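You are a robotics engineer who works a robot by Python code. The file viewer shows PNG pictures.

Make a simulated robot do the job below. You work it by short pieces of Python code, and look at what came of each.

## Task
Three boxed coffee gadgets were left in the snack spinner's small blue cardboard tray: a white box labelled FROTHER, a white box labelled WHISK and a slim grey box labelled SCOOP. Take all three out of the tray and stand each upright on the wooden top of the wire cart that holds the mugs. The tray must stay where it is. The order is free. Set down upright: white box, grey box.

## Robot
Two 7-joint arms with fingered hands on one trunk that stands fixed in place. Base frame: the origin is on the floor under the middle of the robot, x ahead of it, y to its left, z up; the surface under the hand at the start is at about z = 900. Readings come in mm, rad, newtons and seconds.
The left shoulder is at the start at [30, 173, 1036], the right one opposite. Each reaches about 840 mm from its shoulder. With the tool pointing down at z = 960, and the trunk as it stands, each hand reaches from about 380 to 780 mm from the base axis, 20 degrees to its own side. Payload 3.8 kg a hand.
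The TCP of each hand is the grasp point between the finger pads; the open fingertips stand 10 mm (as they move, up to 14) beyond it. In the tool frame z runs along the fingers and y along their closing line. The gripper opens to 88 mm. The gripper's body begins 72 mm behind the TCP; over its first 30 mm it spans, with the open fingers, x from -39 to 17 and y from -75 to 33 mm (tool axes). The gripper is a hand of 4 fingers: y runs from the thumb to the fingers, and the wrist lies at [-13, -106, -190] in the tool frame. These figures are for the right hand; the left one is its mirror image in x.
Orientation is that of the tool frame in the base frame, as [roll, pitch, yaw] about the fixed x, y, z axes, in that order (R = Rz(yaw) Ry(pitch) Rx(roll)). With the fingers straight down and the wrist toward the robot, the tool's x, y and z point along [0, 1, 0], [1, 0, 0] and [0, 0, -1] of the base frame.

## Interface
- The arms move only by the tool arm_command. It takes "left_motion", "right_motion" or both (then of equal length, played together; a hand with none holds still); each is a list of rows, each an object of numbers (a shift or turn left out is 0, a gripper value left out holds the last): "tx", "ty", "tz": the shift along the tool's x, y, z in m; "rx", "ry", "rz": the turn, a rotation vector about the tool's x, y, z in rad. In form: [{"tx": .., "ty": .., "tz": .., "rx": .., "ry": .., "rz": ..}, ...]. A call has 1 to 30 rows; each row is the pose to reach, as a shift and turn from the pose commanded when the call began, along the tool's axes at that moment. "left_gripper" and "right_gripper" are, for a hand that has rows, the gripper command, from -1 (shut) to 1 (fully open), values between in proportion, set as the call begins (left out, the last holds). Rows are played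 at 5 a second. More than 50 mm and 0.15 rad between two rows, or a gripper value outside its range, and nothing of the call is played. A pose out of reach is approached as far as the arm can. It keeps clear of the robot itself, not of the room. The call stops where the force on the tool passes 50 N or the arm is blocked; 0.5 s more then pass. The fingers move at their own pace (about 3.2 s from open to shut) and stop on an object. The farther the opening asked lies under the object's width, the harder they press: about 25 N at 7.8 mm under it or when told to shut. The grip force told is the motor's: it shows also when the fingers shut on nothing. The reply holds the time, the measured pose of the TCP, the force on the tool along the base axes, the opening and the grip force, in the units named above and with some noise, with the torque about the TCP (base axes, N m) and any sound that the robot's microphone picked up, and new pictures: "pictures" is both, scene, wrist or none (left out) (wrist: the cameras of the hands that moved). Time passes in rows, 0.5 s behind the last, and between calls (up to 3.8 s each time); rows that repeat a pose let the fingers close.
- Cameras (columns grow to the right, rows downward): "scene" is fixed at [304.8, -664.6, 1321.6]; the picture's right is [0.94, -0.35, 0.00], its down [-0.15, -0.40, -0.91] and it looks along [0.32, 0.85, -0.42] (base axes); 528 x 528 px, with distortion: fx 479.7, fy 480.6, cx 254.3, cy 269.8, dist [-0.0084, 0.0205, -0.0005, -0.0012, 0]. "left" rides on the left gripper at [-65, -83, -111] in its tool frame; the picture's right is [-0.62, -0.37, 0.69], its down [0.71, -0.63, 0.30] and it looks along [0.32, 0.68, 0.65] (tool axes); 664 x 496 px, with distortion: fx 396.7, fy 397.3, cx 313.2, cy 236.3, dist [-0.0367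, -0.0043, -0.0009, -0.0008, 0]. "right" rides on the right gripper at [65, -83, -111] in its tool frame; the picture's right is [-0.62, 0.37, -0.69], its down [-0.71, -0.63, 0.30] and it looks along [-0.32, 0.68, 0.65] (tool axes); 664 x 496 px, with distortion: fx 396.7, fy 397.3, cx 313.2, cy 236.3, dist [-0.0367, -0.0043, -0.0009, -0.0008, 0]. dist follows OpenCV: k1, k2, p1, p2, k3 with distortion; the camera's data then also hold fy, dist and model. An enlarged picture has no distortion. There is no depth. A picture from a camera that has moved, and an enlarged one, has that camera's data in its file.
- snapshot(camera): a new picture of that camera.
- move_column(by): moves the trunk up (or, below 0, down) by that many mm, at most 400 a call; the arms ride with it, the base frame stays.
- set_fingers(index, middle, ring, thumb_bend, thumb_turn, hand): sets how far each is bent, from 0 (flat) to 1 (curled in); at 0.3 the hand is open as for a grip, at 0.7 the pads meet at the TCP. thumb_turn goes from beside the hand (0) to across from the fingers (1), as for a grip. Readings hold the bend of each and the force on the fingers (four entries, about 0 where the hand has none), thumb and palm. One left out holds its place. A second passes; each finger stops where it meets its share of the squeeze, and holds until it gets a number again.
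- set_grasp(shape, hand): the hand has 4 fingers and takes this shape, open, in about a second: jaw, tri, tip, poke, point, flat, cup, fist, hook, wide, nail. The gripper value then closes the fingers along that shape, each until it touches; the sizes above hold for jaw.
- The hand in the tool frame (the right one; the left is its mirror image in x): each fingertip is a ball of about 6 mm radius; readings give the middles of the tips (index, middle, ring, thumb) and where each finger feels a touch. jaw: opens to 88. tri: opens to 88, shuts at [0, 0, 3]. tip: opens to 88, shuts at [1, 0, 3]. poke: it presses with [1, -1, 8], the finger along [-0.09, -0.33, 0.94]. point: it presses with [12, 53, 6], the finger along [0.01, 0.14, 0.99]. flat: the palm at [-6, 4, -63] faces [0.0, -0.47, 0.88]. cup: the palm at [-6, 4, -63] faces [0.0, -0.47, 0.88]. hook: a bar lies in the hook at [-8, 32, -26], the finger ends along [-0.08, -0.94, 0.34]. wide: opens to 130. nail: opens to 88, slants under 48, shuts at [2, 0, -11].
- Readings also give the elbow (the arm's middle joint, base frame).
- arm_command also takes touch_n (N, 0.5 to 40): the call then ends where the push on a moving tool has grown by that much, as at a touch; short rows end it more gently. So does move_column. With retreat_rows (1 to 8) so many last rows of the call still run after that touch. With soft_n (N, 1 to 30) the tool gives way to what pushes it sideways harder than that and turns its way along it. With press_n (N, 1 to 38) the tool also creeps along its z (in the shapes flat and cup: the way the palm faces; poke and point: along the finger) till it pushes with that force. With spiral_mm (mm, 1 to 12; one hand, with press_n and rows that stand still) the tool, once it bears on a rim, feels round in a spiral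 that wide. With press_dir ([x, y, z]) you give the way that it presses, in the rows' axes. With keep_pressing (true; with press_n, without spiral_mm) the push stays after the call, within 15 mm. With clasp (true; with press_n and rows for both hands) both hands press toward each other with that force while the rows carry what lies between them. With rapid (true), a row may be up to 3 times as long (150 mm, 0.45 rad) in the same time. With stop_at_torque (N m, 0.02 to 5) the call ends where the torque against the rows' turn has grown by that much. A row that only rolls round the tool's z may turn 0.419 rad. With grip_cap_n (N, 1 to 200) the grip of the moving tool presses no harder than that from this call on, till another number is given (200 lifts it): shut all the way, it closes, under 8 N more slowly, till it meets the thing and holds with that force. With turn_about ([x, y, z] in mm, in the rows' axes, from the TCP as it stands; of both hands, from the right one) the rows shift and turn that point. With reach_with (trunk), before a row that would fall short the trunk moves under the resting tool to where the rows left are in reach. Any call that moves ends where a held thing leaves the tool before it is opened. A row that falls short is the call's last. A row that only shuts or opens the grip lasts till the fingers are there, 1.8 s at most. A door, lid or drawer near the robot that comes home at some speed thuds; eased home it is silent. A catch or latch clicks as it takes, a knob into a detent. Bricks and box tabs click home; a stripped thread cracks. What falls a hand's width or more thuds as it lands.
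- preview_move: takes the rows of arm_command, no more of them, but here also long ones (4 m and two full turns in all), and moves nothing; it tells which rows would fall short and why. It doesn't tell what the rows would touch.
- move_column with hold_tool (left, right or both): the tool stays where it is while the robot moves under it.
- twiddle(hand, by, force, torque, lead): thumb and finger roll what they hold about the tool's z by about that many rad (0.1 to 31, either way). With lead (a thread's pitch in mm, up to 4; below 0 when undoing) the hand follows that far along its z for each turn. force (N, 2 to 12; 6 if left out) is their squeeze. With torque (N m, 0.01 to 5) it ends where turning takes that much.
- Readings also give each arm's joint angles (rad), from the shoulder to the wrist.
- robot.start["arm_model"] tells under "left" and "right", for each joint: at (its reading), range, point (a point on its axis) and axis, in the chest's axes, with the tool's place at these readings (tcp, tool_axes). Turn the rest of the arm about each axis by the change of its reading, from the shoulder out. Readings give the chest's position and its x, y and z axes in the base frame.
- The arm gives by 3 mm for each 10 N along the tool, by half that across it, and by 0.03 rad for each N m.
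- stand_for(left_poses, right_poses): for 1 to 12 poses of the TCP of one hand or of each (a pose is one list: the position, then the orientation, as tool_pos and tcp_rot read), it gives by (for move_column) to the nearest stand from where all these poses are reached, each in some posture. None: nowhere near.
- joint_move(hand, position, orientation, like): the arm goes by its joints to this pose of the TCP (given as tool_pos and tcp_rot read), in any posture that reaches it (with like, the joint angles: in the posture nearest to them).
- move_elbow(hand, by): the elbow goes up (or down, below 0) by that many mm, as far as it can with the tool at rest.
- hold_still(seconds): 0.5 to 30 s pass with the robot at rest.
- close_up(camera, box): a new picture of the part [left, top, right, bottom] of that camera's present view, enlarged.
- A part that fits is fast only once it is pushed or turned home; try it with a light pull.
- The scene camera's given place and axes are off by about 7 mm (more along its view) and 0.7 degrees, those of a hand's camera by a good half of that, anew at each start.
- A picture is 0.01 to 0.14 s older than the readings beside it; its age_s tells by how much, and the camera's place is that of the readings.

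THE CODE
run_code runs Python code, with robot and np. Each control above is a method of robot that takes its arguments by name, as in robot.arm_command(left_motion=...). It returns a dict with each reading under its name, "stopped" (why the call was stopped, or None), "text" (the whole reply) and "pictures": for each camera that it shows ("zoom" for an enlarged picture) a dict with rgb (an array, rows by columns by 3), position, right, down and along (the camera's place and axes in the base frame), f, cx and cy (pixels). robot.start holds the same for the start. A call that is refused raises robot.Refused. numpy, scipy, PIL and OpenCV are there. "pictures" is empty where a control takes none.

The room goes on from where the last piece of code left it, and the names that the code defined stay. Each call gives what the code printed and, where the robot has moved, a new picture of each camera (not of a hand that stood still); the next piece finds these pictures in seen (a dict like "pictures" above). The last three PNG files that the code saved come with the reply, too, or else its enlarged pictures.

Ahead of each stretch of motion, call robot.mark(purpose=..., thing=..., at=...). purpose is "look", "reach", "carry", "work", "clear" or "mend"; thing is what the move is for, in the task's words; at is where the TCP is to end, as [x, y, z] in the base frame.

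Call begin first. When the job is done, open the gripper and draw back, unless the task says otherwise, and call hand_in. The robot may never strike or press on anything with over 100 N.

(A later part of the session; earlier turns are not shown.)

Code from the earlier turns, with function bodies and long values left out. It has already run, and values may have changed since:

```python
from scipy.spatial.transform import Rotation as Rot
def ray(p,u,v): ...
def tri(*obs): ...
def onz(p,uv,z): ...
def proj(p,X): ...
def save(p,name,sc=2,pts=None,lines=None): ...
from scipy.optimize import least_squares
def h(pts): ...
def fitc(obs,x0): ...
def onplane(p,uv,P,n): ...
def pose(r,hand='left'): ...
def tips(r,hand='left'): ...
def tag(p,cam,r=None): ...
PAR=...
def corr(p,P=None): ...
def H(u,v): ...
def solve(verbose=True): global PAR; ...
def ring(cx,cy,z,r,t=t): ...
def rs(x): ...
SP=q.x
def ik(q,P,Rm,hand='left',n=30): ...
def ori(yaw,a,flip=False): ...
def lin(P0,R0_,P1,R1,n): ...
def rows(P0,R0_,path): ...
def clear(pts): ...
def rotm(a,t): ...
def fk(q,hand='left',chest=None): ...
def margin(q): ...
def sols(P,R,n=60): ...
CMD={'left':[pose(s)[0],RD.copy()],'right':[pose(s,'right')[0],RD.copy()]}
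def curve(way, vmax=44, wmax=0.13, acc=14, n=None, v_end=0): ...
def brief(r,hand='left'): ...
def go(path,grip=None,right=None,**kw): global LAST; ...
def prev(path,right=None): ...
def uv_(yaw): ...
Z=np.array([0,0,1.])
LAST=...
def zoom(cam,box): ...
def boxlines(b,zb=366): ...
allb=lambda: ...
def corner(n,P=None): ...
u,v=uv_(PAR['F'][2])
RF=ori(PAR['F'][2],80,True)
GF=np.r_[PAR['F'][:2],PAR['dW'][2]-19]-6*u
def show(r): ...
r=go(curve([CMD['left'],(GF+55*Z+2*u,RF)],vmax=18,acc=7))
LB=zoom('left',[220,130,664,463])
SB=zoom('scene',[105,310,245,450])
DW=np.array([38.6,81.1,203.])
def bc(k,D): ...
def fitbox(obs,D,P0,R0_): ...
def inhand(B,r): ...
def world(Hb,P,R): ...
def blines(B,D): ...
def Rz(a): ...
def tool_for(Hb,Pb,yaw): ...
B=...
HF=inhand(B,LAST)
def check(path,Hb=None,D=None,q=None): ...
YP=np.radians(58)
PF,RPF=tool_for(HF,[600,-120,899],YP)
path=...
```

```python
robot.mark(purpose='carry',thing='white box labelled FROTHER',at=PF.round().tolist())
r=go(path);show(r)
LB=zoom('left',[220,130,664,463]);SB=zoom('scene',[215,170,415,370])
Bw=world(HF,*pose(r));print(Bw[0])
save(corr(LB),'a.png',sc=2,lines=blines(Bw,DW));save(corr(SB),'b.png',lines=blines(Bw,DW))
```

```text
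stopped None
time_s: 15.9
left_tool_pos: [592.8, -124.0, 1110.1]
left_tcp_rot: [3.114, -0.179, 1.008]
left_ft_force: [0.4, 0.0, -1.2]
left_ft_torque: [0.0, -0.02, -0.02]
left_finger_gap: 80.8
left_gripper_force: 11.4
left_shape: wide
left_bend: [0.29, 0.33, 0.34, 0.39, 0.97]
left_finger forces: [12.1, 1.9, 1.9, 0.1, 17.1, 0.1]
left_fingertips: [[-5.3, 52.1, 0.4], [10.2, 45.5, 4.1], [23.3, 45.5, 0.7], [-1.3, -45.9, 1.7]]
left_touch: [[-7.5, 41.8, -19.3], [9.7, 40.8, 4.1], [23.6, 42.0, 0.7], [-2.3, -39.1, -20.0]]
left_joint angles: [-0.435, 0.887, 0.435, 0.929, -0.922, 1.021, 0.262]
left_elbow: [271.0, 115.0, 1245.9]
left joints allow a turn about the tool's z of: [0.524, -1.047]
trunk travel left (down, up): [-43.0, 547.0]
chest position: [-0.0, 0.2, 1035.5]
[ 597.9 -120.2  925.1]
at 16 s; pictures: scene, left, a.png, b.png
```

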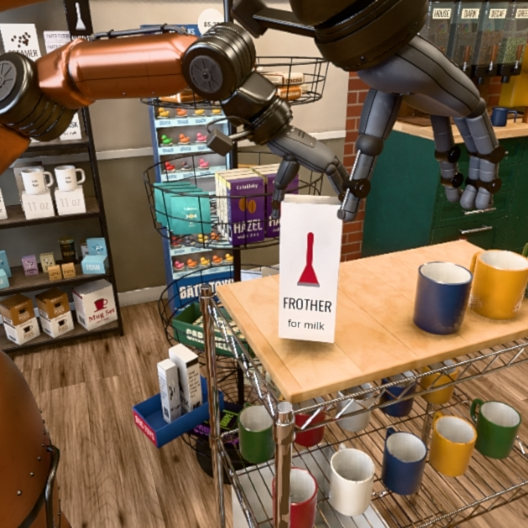

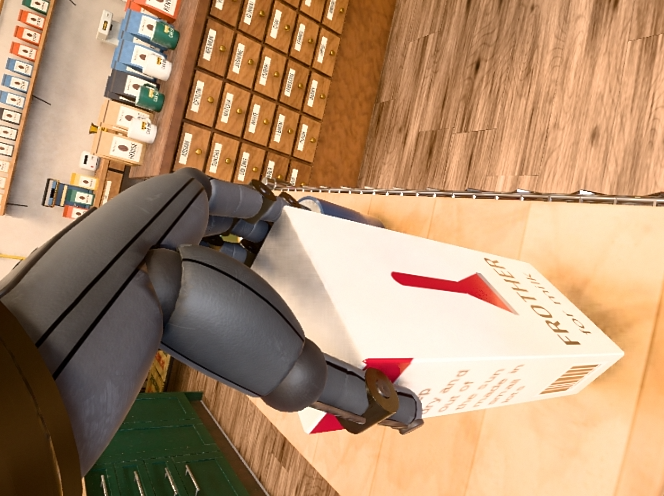

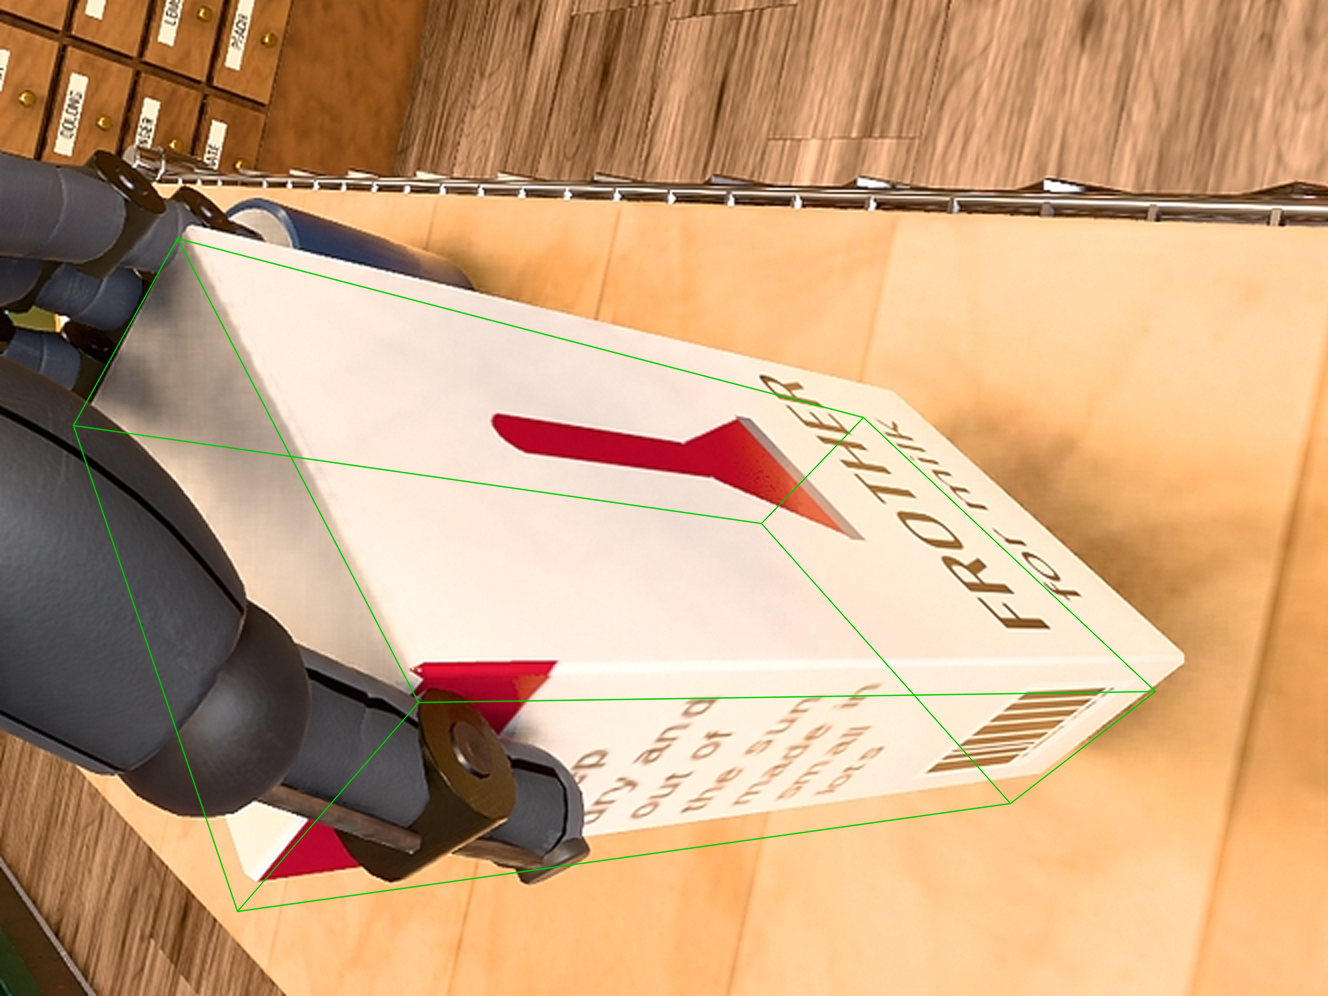

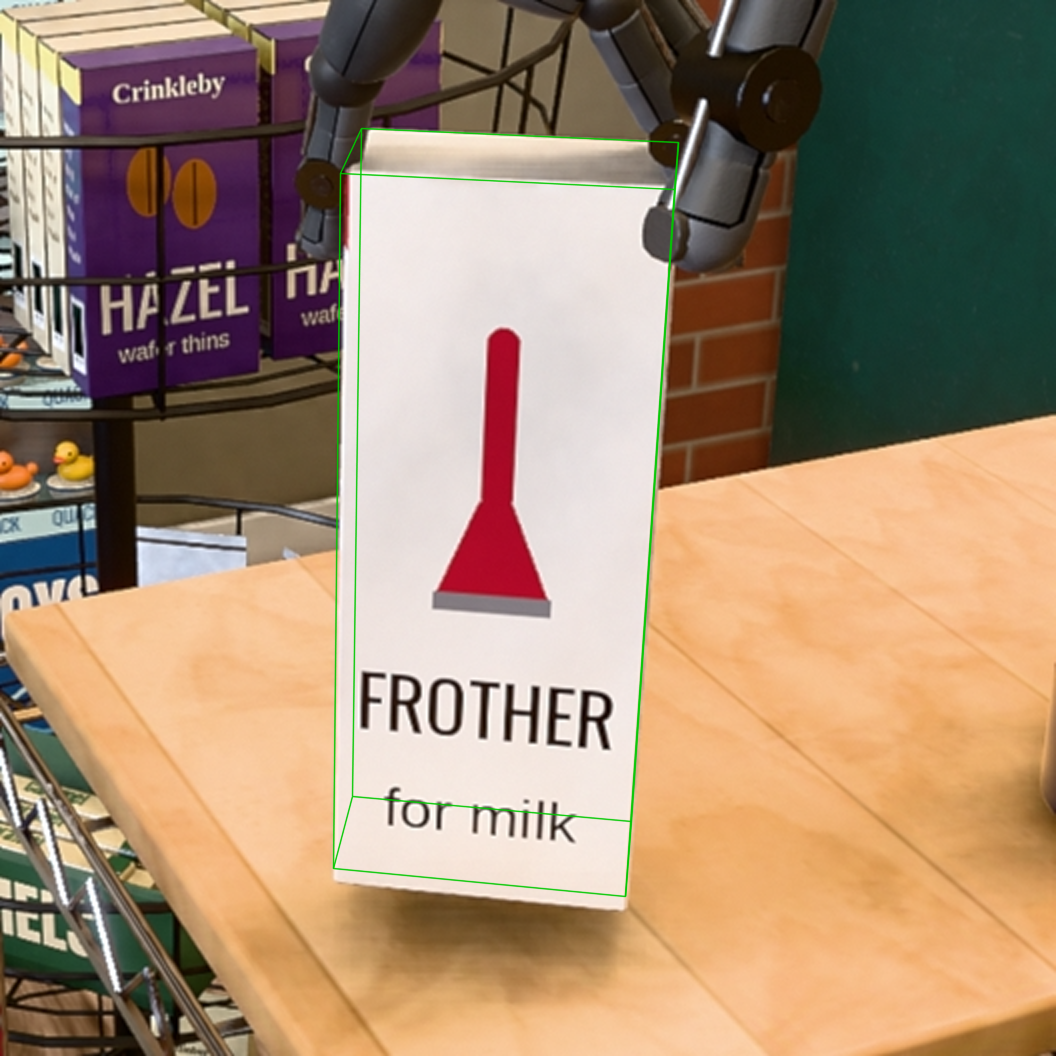

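```python
B=fitbox([(LB,{'--t':(184,225),'-+t':(411,667),'++t':(252,882),'--b':(893,390),'-+b':(1187,658),'++b':(1040,772)}),(SB,{'-+t':(345,174),'++t':(362,129),'-+b':(333,882),'--b':(628,911)})],DW,Bw[0],Bw[1])
HF=inhand(B,LAST);print(HF[0])
tilt=np.degrees(np.arccos(B[1][2,2]));print(tilt)
if tilt<4:
    PF,RPF=tool_for(HF,[599,-121,899],YP)
    robot.mark(purpose='carry',thing='white box labelled FROTHER',at=PF.round().tolist())
    path=lin(*CMD['left'],PF+6*Z,RPF,4)+lin(PF+6*Z,RPF,PF-6*Z,RPF,6)
    r=go(path,touch_n=2.5);show(r);print(PF)
    Bw=world(HF,*pose(r));print(Bw[0])
    LB=zoom('left',[220,130,664,463]);SB=zoom('scene',[215,170,415,370])
    save(corr(LB),'a.png',sc=1.5,lines=blines(Bw,DW));save(corr(SB),'b.png',lines=blines(Bw,DW))
```

```text
bottom [ 593.9 -128.2  925. ] rpy deg [ 0.2  2.  58.4] res [-3.6 -2.2  3.3  0.3 -2.3  0.6 -4.8 -0.3  0.  -0.1  0.5  1.2  0.9  0.2  2.1  2.3 -0.4  1.1 -0.3  0.6]
[-35.8  -1.8 181.6]
2.0395535787686705
stopped stopped in row 8 (left hand): the force on the tool changed by as much as was asked; the commanded pose now lies on the row's line, as far along as the tool got
time_s: 18.0
left_tool_pos: [593.2, -123.4, 1088.5]
left_tcp_rot: [3.107, -0.212, 1.003]
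left_ft_force: [-0.2, 0.3, -0.2]
left_ft_torque: [-0.02, -0.02, 0.02]
left_finger_gap: 80.7
left_gripper_force: 12.3
left_shape: wide
left_bend: [0.28, 0.35, 0.35, 0.36, 0.97]
left_finger forces: [14.3, 0.4, 0.7, 0.0, 15.7, 0.0]
left_fingertips: [[-5.3, 52.1, 0.4], [8.9, 44.0, 5.1], [22.9, 44.2, 1.1], [0.0, -50.1, 1.0]]
left_touch: [[-6.9, 40.5, -17.6], [9.4, 38.7, 5.0], [22.5, 38.7, -0.1], [-2.1, -41.1, -19.4]]
left_joint angles: [-0.405, 0.871, 0.443, 1.045, -1.0, 0.951, 0.332]
left_elbow: [268.1, 123.0, 1248.5]
left joints allow a turn about the tool's z of: [0.698, -1.222]
trunk travel left (down, up): [-43.0, 547.0]
chest position: [0.3, -0.1, 1035.0]
stopped in row 8 (left hand): the force on the tool changed by as much as was asked; the commanded pose now lies on the row's line, as far along as the tool got
[ 593.9 -122.  1084.1]
[ 598.7 -123.1  903.4]
at 18 s; pictures: scene, left, a.png, b.png
```

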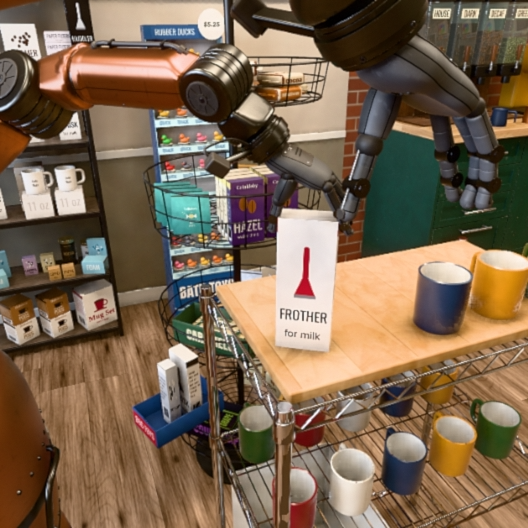

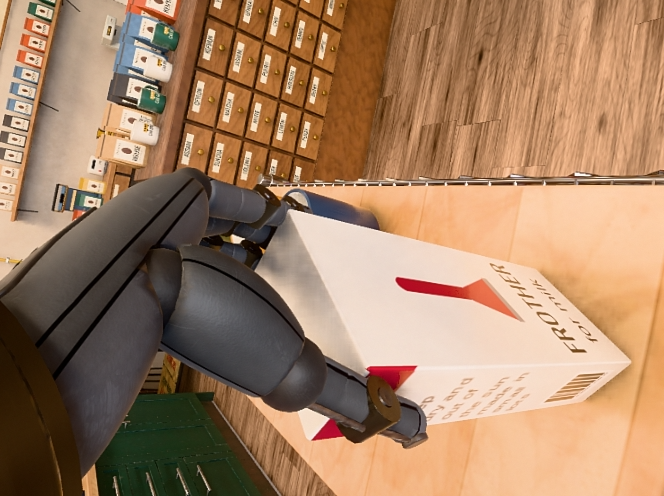

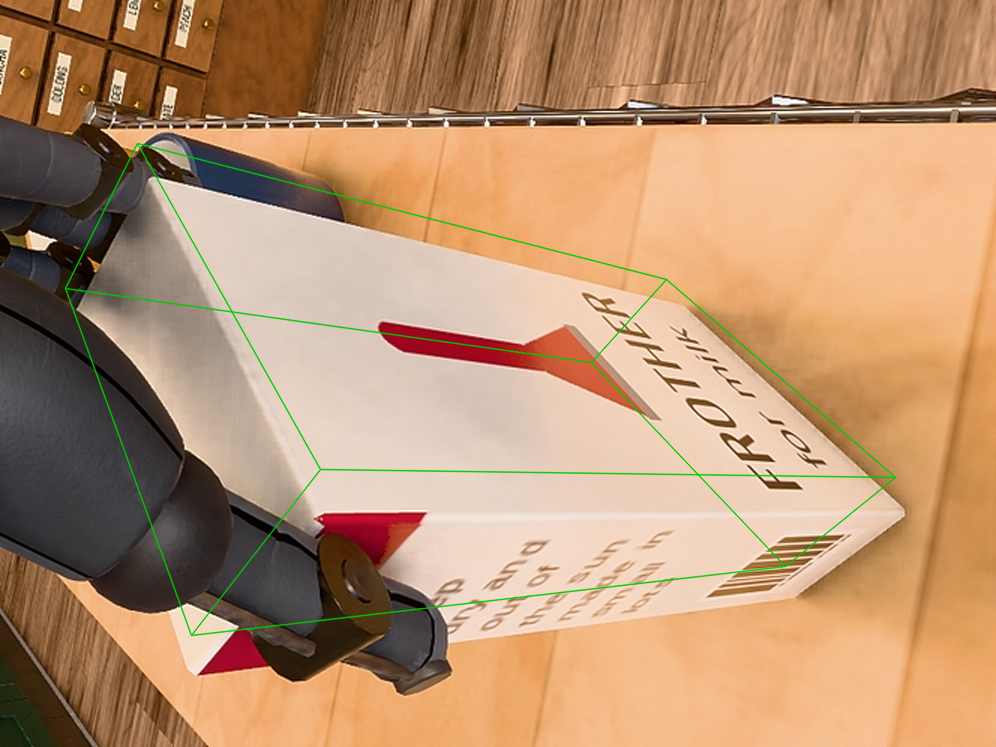

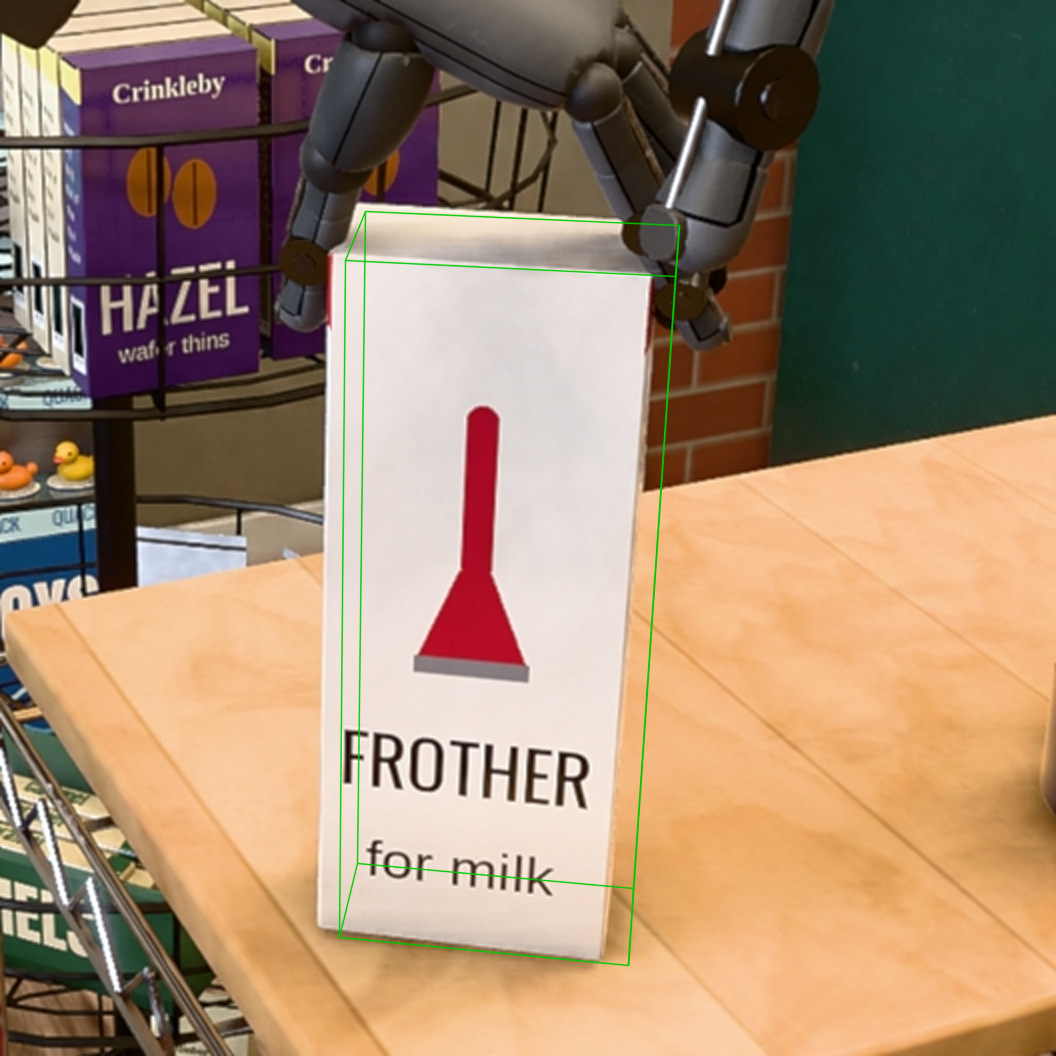

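```python
k=2/1.5
B=fitbox([(LB,{'--t':(150*k,176*k),'-+t':(313*k,517*k),'++t':(194*k,675*k),'--b':(690*k,305*k),'-+b':(907*k,512*k),'++b':(796*k,596*k)}),(SB,{'-+t':(330,253),'++t':(357,203),'--t':(653,275),'-+b':(317,926),'--b':(602,962)})],DW,Bw[0],Bw[1])
print([ (kk,(B[0]+B[1]@bc(kk+'b',DW))) for kk in ('--','-+','++','+-')])
SC=zoom('scene',[262,315,350,375]);SD=zoom('scene',[125,330,235,440])
save(corr(SC),'a.png');save(corr(SD),'b.png',lines=boxlines('S')+boxlines('W'))
```

```text
bottom [ 594.7 -115.8  901.9] rpy deg [ 0.9  0.4 57.5] res [-5.1 -0.9  1.6  1.  -4.3  0.1 -7.4 -1.5  1.3 -0.1 -0.3  1.2  2.   0.9 -0.5  2.   3.7  1.4 -0.7  0.8 -0.3 -0.4]
[('--', array([ 618.5, -153.9,  901.4])), ('-+', array([ 550.2, -110.3,  902.6])), ('++', array([570.9, -77.7, 902.3])), ('+-', array([ 639.3, -121.3,  901.1]))]
at 18 s; pictures: a.png, b.png
```

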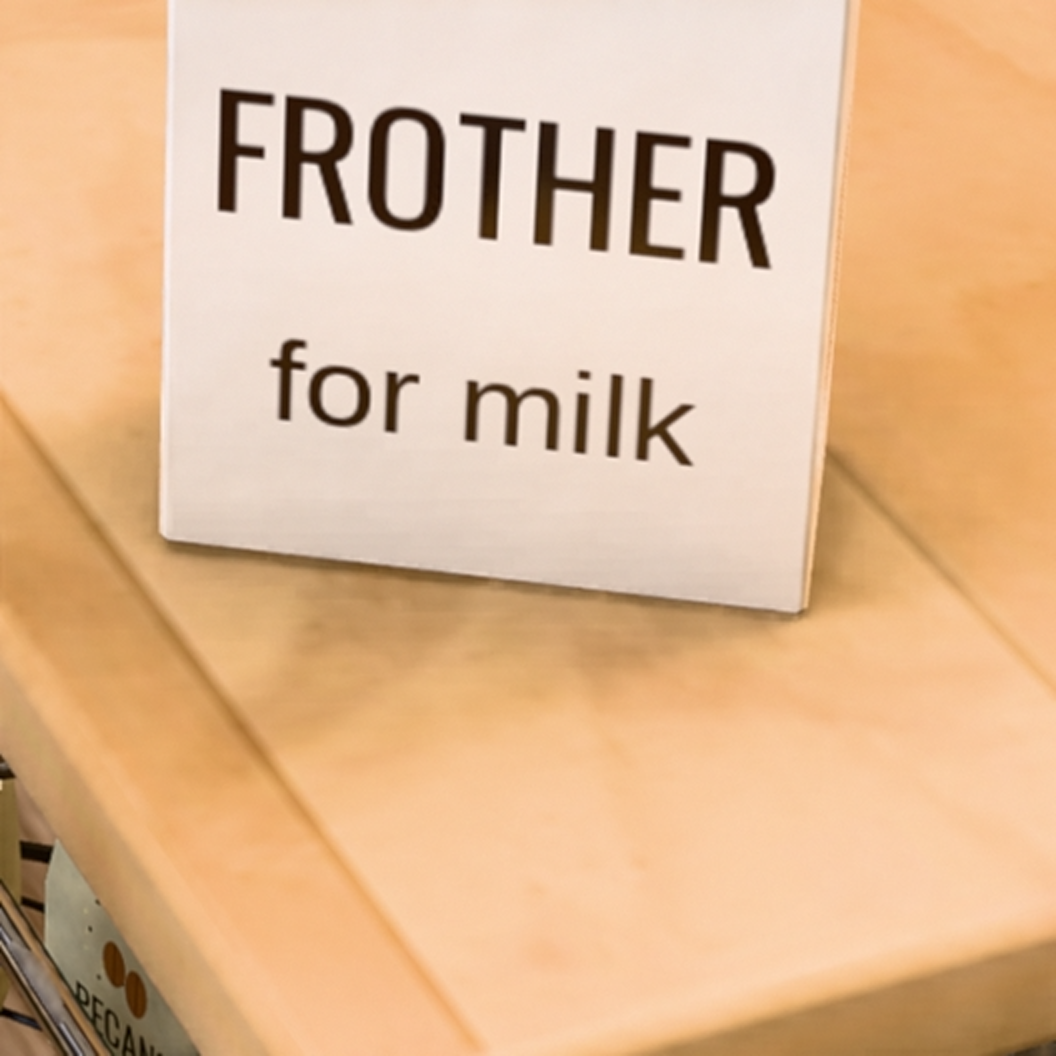

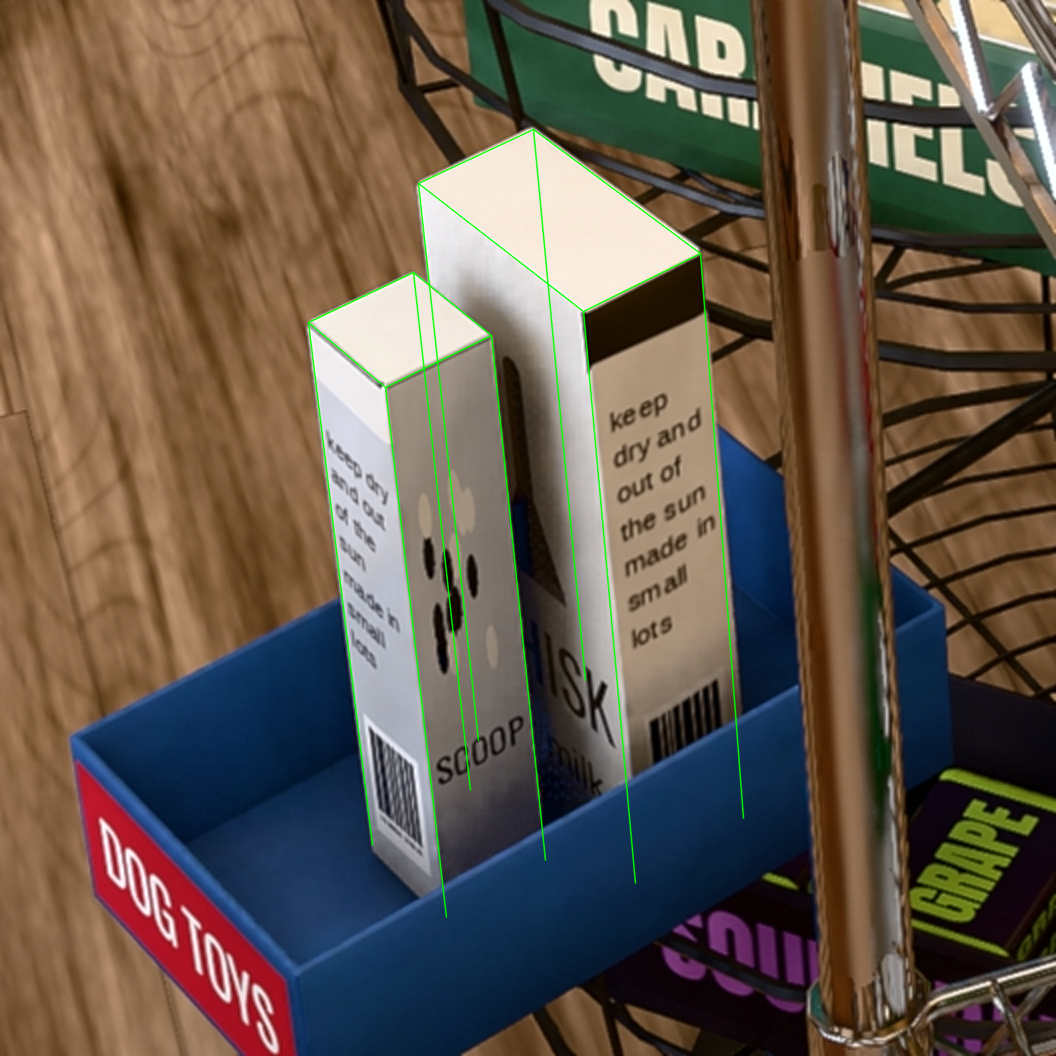

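```python
BF=B
P,R=CMD['left'];up=P+55*Z
robot.mark(purpose='clear',thing='white box labelled FROTHER',at=up.round().tolist())
r=go([CMD['left']],grip=0.78);print(r['stopped'],r['left_finger_gap'],r['left_finger forces'],r['left_fingertips'])
if r['left_finger_gap']>104 and max(r['left_finger forces'])<.6:
    r=go(curve([CMD['left'],(up,R)],vmax=24,acc=12));show(r)
SB=zoom('scene',[215,170,415,370]);save(corr(SB),'b.png',lines=blines(BF,DW))
```

```text
None 115.8 [0.0, 0.0, 0.0, 0.1, 0.0, 0.0] [[-4.8, 62.9, -6.5], [8.9, 64.4, -4.6], [23.5, 64.3, -7.8], [-0.5, -63.6, -6.6]]
stopped None
time_s: 21.2
left_tool_pos: [592.5, -123.0, 1141.7]
left_tcp_rot: [3.108, -0.214, 1.002]
left_ft_force: [0.6, -0.5, -0.3]
left_ft_torque: [0.01, 0.01, -0.01]
left_finger_gap: 115.7
left_gripper_force: 0.1
left_shape: wide
left_bend: [0.2, 0.21, 0.19, 0.0, 1.0]
left_finger forces: [0.0, 0.0, 0.0, 0.0, 0.1, 0.0]
left_fingertips: [[-4.8, 62.9, -6.5], [8.9, 64.4, -4.6], [23.5, 64.3, -7.8], [-0.5, -63.6, -6.6]]
left_joint angles: [-0.466, 0.901, 0.468, 0.813, -0.948, 1.114, 0.197]
left_elbow: [267.3, 104.1, 1249.6]
left joints allow a turn about the tool's z of: [0.349, -0.873]
trunk travel left (down, up): [-43.0, 547.0]
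chest position: [0.3, -0.1, 1035.0]
at 21 s; pictures: scene, left, b.png
```

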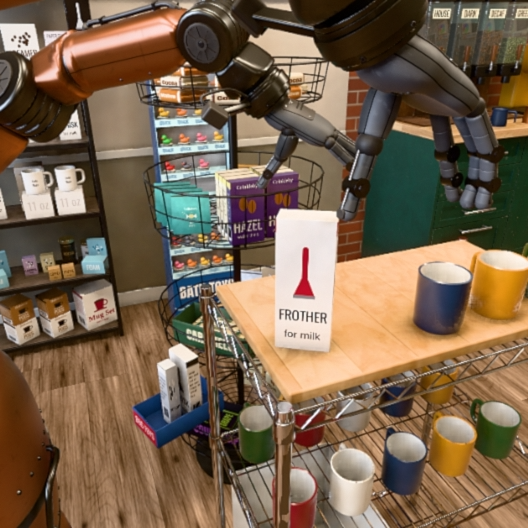

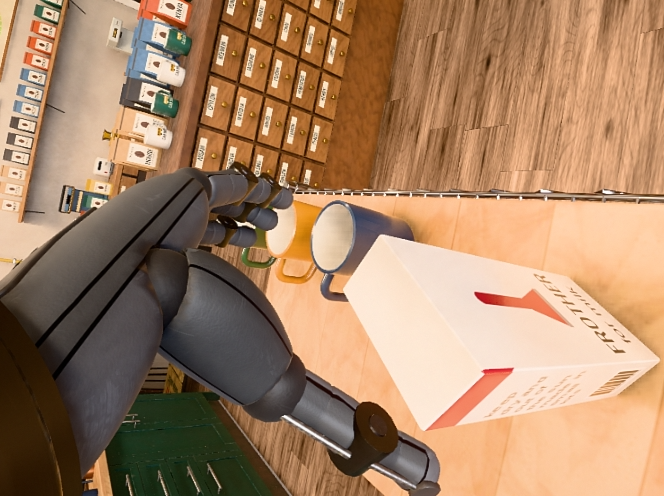

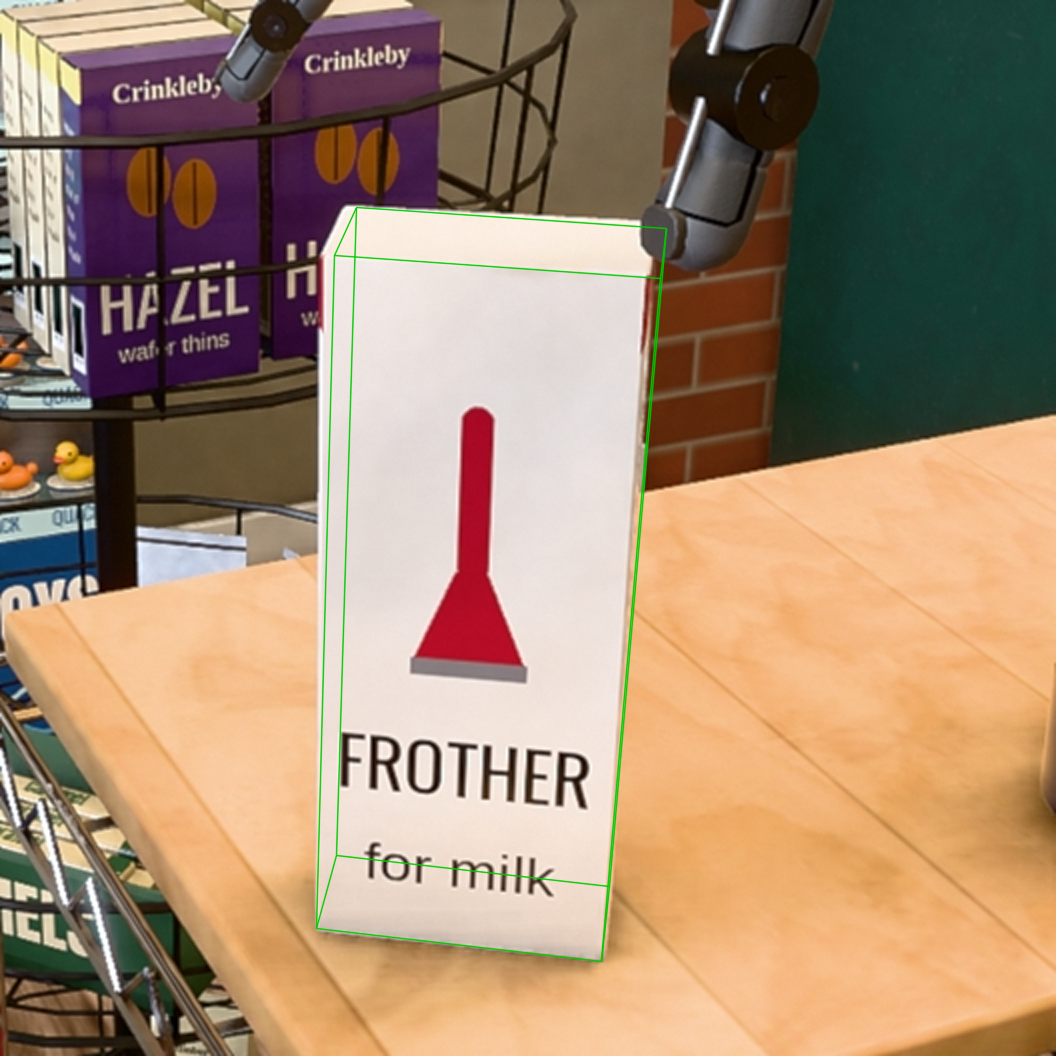

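```python
u,v=uv_(PAR['S'][2]);RS=ori(PAR['S'][2],76,True)
GS=np.r_[PAR['S'][:2],PAR['dS'][2]-22]-7.5*u
preS=GS-RS[:,2]*68
P,R=CMD['left']
path=curve([CMD['left'],(np.array([520,30,1140.]),ori(.9,79,True)),(np.array([405,280,1000.]),ori(.6,79,True)),(GS-RS[:,2]*170,RS),(preS,RS)],acc=13)
print(len(path));check(path);prev(path+[(GS,RS)])
```

```text
23
[ 589.9 -116.4 1143.3] spinner 377 cart 227 zmin 1128 [-0.44, 0.87, 0.47, 0.87, -0.94, 1.1, 0.2] (384, 343) 0
[ 581.   -97.7 1142.4] spinner 361 cart 227 zmin 1128 [-0.39, 0.79, 0.49, 1.0, -0.93, 1.06, 0.22] (372, 342) 0
[ 566.5  -67.4 1139.9] spinner 335 cart 225 zmin 1126 [-0.3, 0.68, 0.51, 1.18, -0.9, 1.0, 0.21] (356, 340) 0
[ 547.9  -28.1 1134.4] spinner 303 cart 220 zmin 1121 [-0.18, 0.55, 0.54, 1.36, -0.85, 0.92, 0.18] (340, 335) 0
[ 529.6   10.9 1126.4] spinner 273 cart 213 zmin 1113 [-0.06, 0.44, 0.57, 1.51, -0.78, 0.85, 0.11] (323, 327) 0
[ 511.5   49.4 1115.7] spinner 245 cart 202 zmin 1103 [0.08, 0.34, 0.61, 1.65, -0.69, 0.78, -0.0] (296, 317) 0
[ 493.9   87.2 1102.3] spinner 218 cart 189 zmin 1090 [0.25, 0.24, 0.66, 1.76, -0.54, 0.69, -0.21] (268, 305) 0
[ 476.8  124.1 1086.1] spinner 194 cart 172 zmin 1073 [0.44, 0.16, 0.71, 1.86, -0.35, 0.62, -0.48] (244, 291) 0
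[ 460.2  160.  1067.1] spinner 173 cart 154 zmin 1054 [0.62, 0.1, 0.75, 1.94, -0.13, 0.58, -0.8] (223, 278) 0
[ 445.   194.3 1044.5] spinner 156 cart 133 zmin 1032 [0.77, 0.06, 0.75, 2.01, 0.09, 0.57, -1.13] (205, 268) 0
[ 432.   226.  1017.2] spinner 141 cart 112 zmin 1005 [0.88, 0.06, 0.72, 2.06, 0.26, 0.57, -1.42] (189, 259) 0
[421.6 254.5 985.6] spinner 129 cart 100 zmin 973 [0.96, 0.1, 0.69, 2.08, 0.34, 0.57, -1.66] (177, 251) 0
[414.1 278.9 950.1] spinner 118 cart 100 zmin 937 [1.03, 0.17, 0.66, 2.1, 0.38, 0.54, -1.84] (167, 245) 0
[409.5 299.  911.4] spinner 109 cart 112 zmin 898 [1.08, 0.27, 0.65, 2.1, 0.38, 0.5, -1.98] (158, 240) 0
[407.7 314.8 870.6] spinner 101 cart 127 zmin 857 [1.12, 0.39, 0.62, 2.08, 0.34, 0.46, -2.08] (151, 238) 0
[408.2 326.8 828.5] spinner 93 cart 137 zmin 815 [1.13, 0.52, 0.59, 2.04, 0.29, 0.42, -2.15] (143, 239) 0
[409.9 337.7 786. ] spinner 84 cart 147 zmin 773 [1.14, 0.65, 0.56, 1.97, 0.24, 0.4, -2.22] (136, 247) 0
[412.6 347.6 743.4] spinner 75 cart 155 zmin 730 [1.14, 0.77, 0.53, 1.88, 0.18, 0.4, -2.29] (128, 255) 0
[416.6 356.5 700.7] spinner 67 cart 161 zmin 687 [1.14, 0.9, 0.5, 1.79, 0.15, 0.4, -2.34] (120, 262) 0
[422.1 364.1 657.9] spinner 59 cart 166 zmin 644 [1.13, 1.02, 0.47, 1.67, 0.12, 0.4, -2.37] (112, 266) 0
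[427.8 368.7 625. ] spinner 52 cart 168 zmin 611 [1.12, 1.12, 0.45, 1.57, 0.11, 0.42, -2.39] (105, 269) 0
[431.9 371.  604.9] spinner 47 cart 169 zmin 591 [1.11, 1.18, 0.44, 1.49, 0.1, 0.43, -2.4] (100, 270) 0
[433.6 371.7 597.3] spinner 45 cart 169 zmin 584 [1.11, 1.21, 0.44, 1.47, 0.09, 0.44, -2.41] (98, 270) 0
every row is in reach
left fingertips at the last pose, as now bent (base frame): [[465.0, 319.0, 537.0], [478.0, 323.0, 539.0], [490.0, 328.0, 545.0], [425.0, 440.0, 539.0]]
at 21 s; pictures: scene
```

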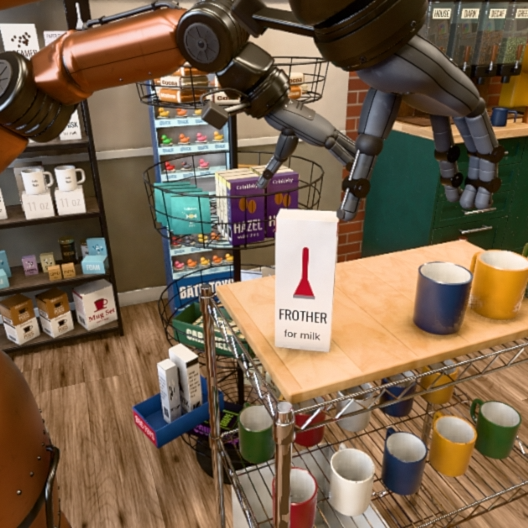

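```python
robot.mark(purpose='reach',thing='slim grey box labelled SCOOP',at=GS.round().tolist())
r=go(path,grip=-0.02);show(r);print(preS)
LA2=zoom('left',[260,200,654,495]);SA2=zoom('scene',[115,305,215,405])
save(corr(LA2),'a.png',lines=boxlines('S')+boxlines('W'));save(corr(SA2),'c.png',pts=tips(LAST),lines=boxlines('S'))
```

```text
stopped None
time_s: 26.1
left_tool_pos: [433.3, 375.6, 597.6]
left_tcp_rot: [-3.139, -0.241, 0.353]
left_ft_force: [-0.5, 0.0, 0.2]
left_ft_torque: [0.02, 0.02, 0.03]
left_finger_gap: 65.1
left_gripper_force: 0.1
left_shape: wide
left_bend: [0.41, 0.41, 0.41, 0.4, 0.99]
left_finger forces: [0.0, 0.0, 0.0, 0.0, 0.1, 0.1]
left_fingertips: [[-5.0, 36.5, 3.2], [8.7, 38.0, 3.0], [23.4, 37.9, 0.1], [1.0, -37.6, 3.2]]
left_joint angles: [1.107, 1.199, 0.442, 1.47, 0.086, 0.443, -2.396]
left_elbow: [186.1, 457.4, 1023.2]
left joints allow a turn about the tool's z of: [4.189, -6.283]
trunk travel left (down, up): [-43.0, 547.0]
chest position: [0.3, 0.1, 1034.5]
[433.6 371.7 597.3]
at 26 s; pictures: scene, left, a.png, c.png
```

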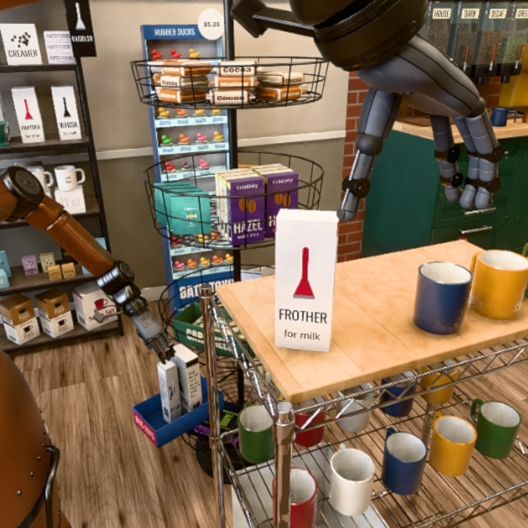

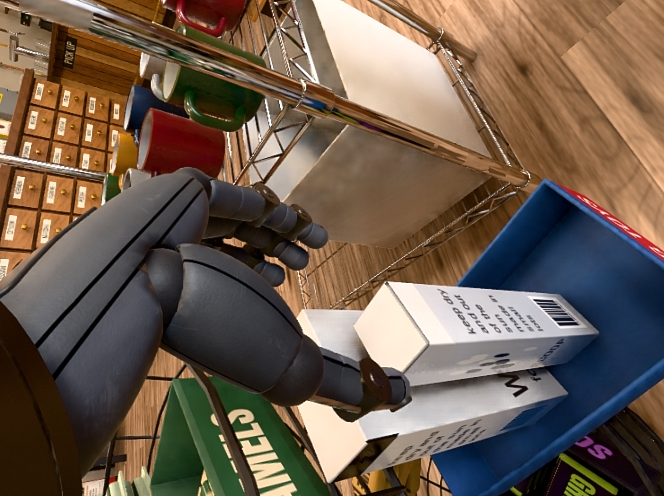

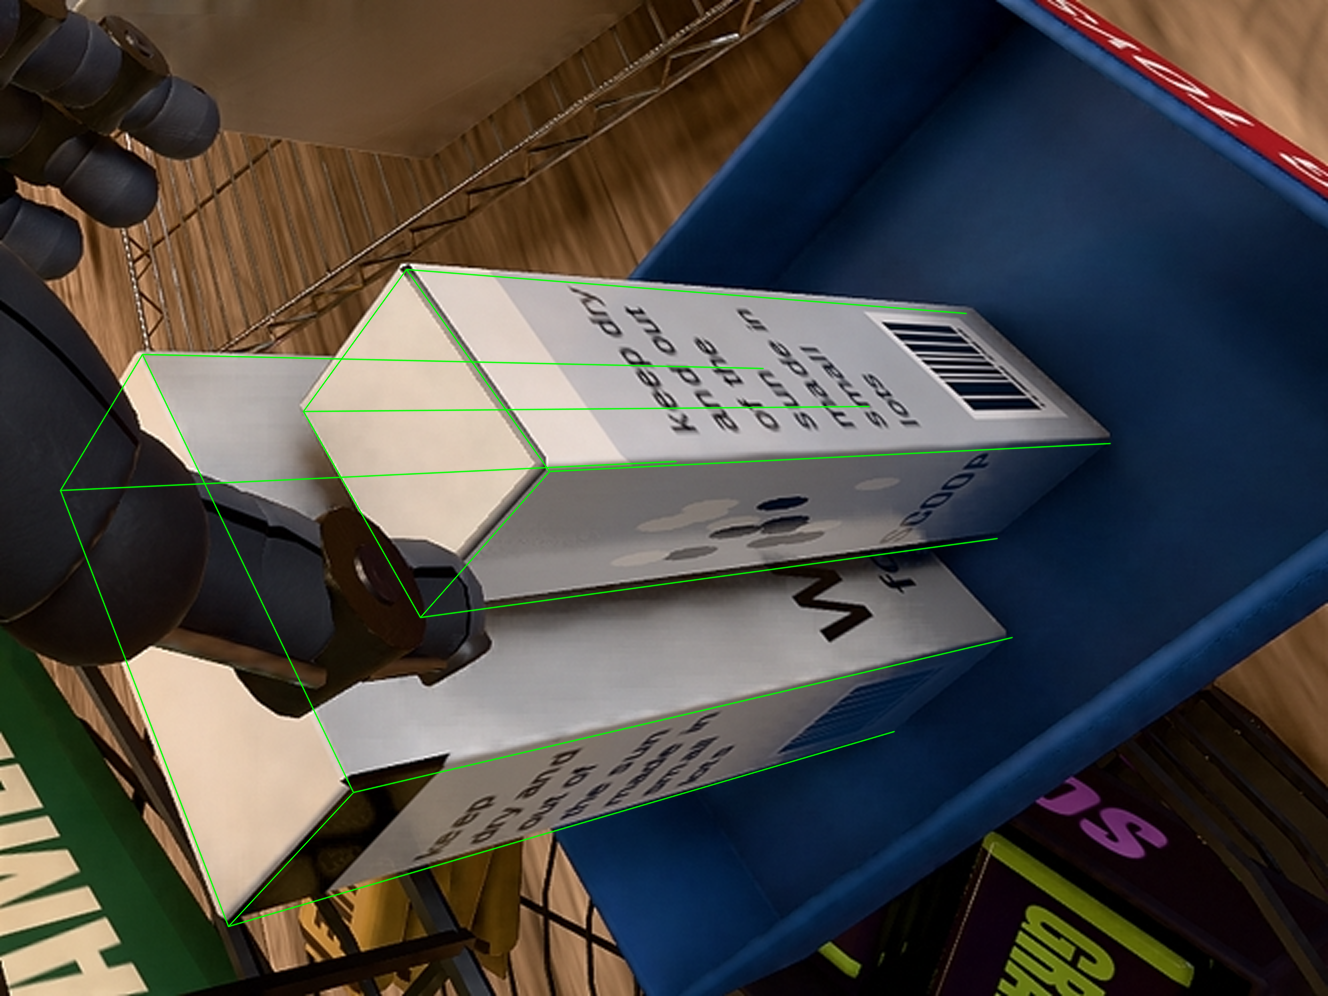

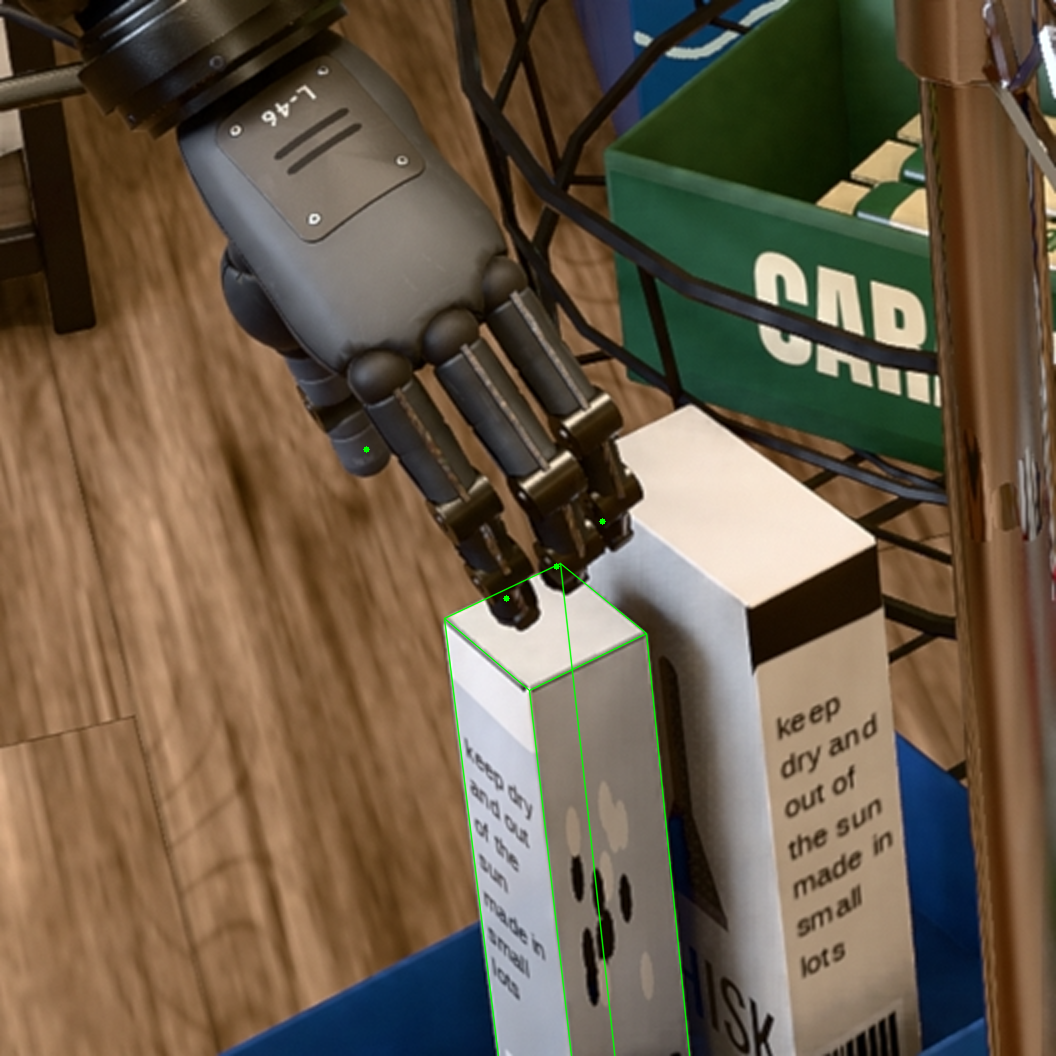

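```python
Pthen=P-55*Z;Ptrue=np.array([PF[0],PF[1],Pthen[2]]);dR=RPF@R.T
CMD['left']=[Ptrue+dR@(CMD['left'][0]-Pthen),dR@CMD['left'][1]]
print(CMD['left'][0],Rot.from_matrix(CMD['left'][1]).as_euler('xyz').round(3).tolist())
if np.linalg.norm(CMD['left'][0]-pose(LAST)[0])<4:
    robot.mark(purpose='reach',thing='slim grey box labelled SCOOP',at=GS.round().tolist())
    r=go(curve([CMD['left'],(GS,RS)],vmax=20,acc=7));show(r);print(GS)
    LB=zoom('left',[220,130,664,463]);SB=zoom('scene',[120,325,210,415])
    save(corr(LB),'a.png',sc=1.5,lines=boxlines('S'),pts=tips(r));save(corr(SB),'b.png',pts=tips(r))
    print((tips(r)-np.r_[PAR['S'][:2],PAR['dS'][2]])@np.c_[u,v,Z])
```

```text
[434.  375.3 599.7] [-3.137, -0.244, 0.356]
stopped None
time_s: 28.1
left_tool_pos: [447.9, 377.8, 531.3]
left_tcp_rot: [-3.139, -0.241, 0.353]
left_ft_force: [-0.5, -0.4, -0.8]
left_ft_torque: [-0.01, -0.01, -0.02]
left_finger_gap: 65.1
left_gripper_force: 0.0
left_shape: wide
left_bend: [0.41, 0.41, 0.41, 0.4, 0.99]
left_finger forces: [0.0, 0.1, 0.0, 0.0, 0.1, 0.0]
left_fingertips: [[-5.0, 36.5, 3.2], [8.7, 38.0, 3.0], [23.4, 37.9, 0.1], [1.0, -37.6, 3.2]]
left_joint angles: [1.059, 1.422, 0.41, 1.176, 0.087, 0.517, -2.45]
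left_elbow: [200.5, 436.9, 956.1]
left joints allow a turn about the tool's z of: [2.094, -6.283]
trunk travel left (down, up): [-43.0, 547.0]
chest position: [0.3, 0.0, 1035.1]
[449.1 377.4 531.3]
[[-12.7 -35.7 -26.4]
 [  0.6 -37.3 -23. ]
 [ 14.1 -37.3 -16.6]
 [ -6.6  38.4 -24.8]]
at 28 s; pictures: scene, left, a.png, b.png
```

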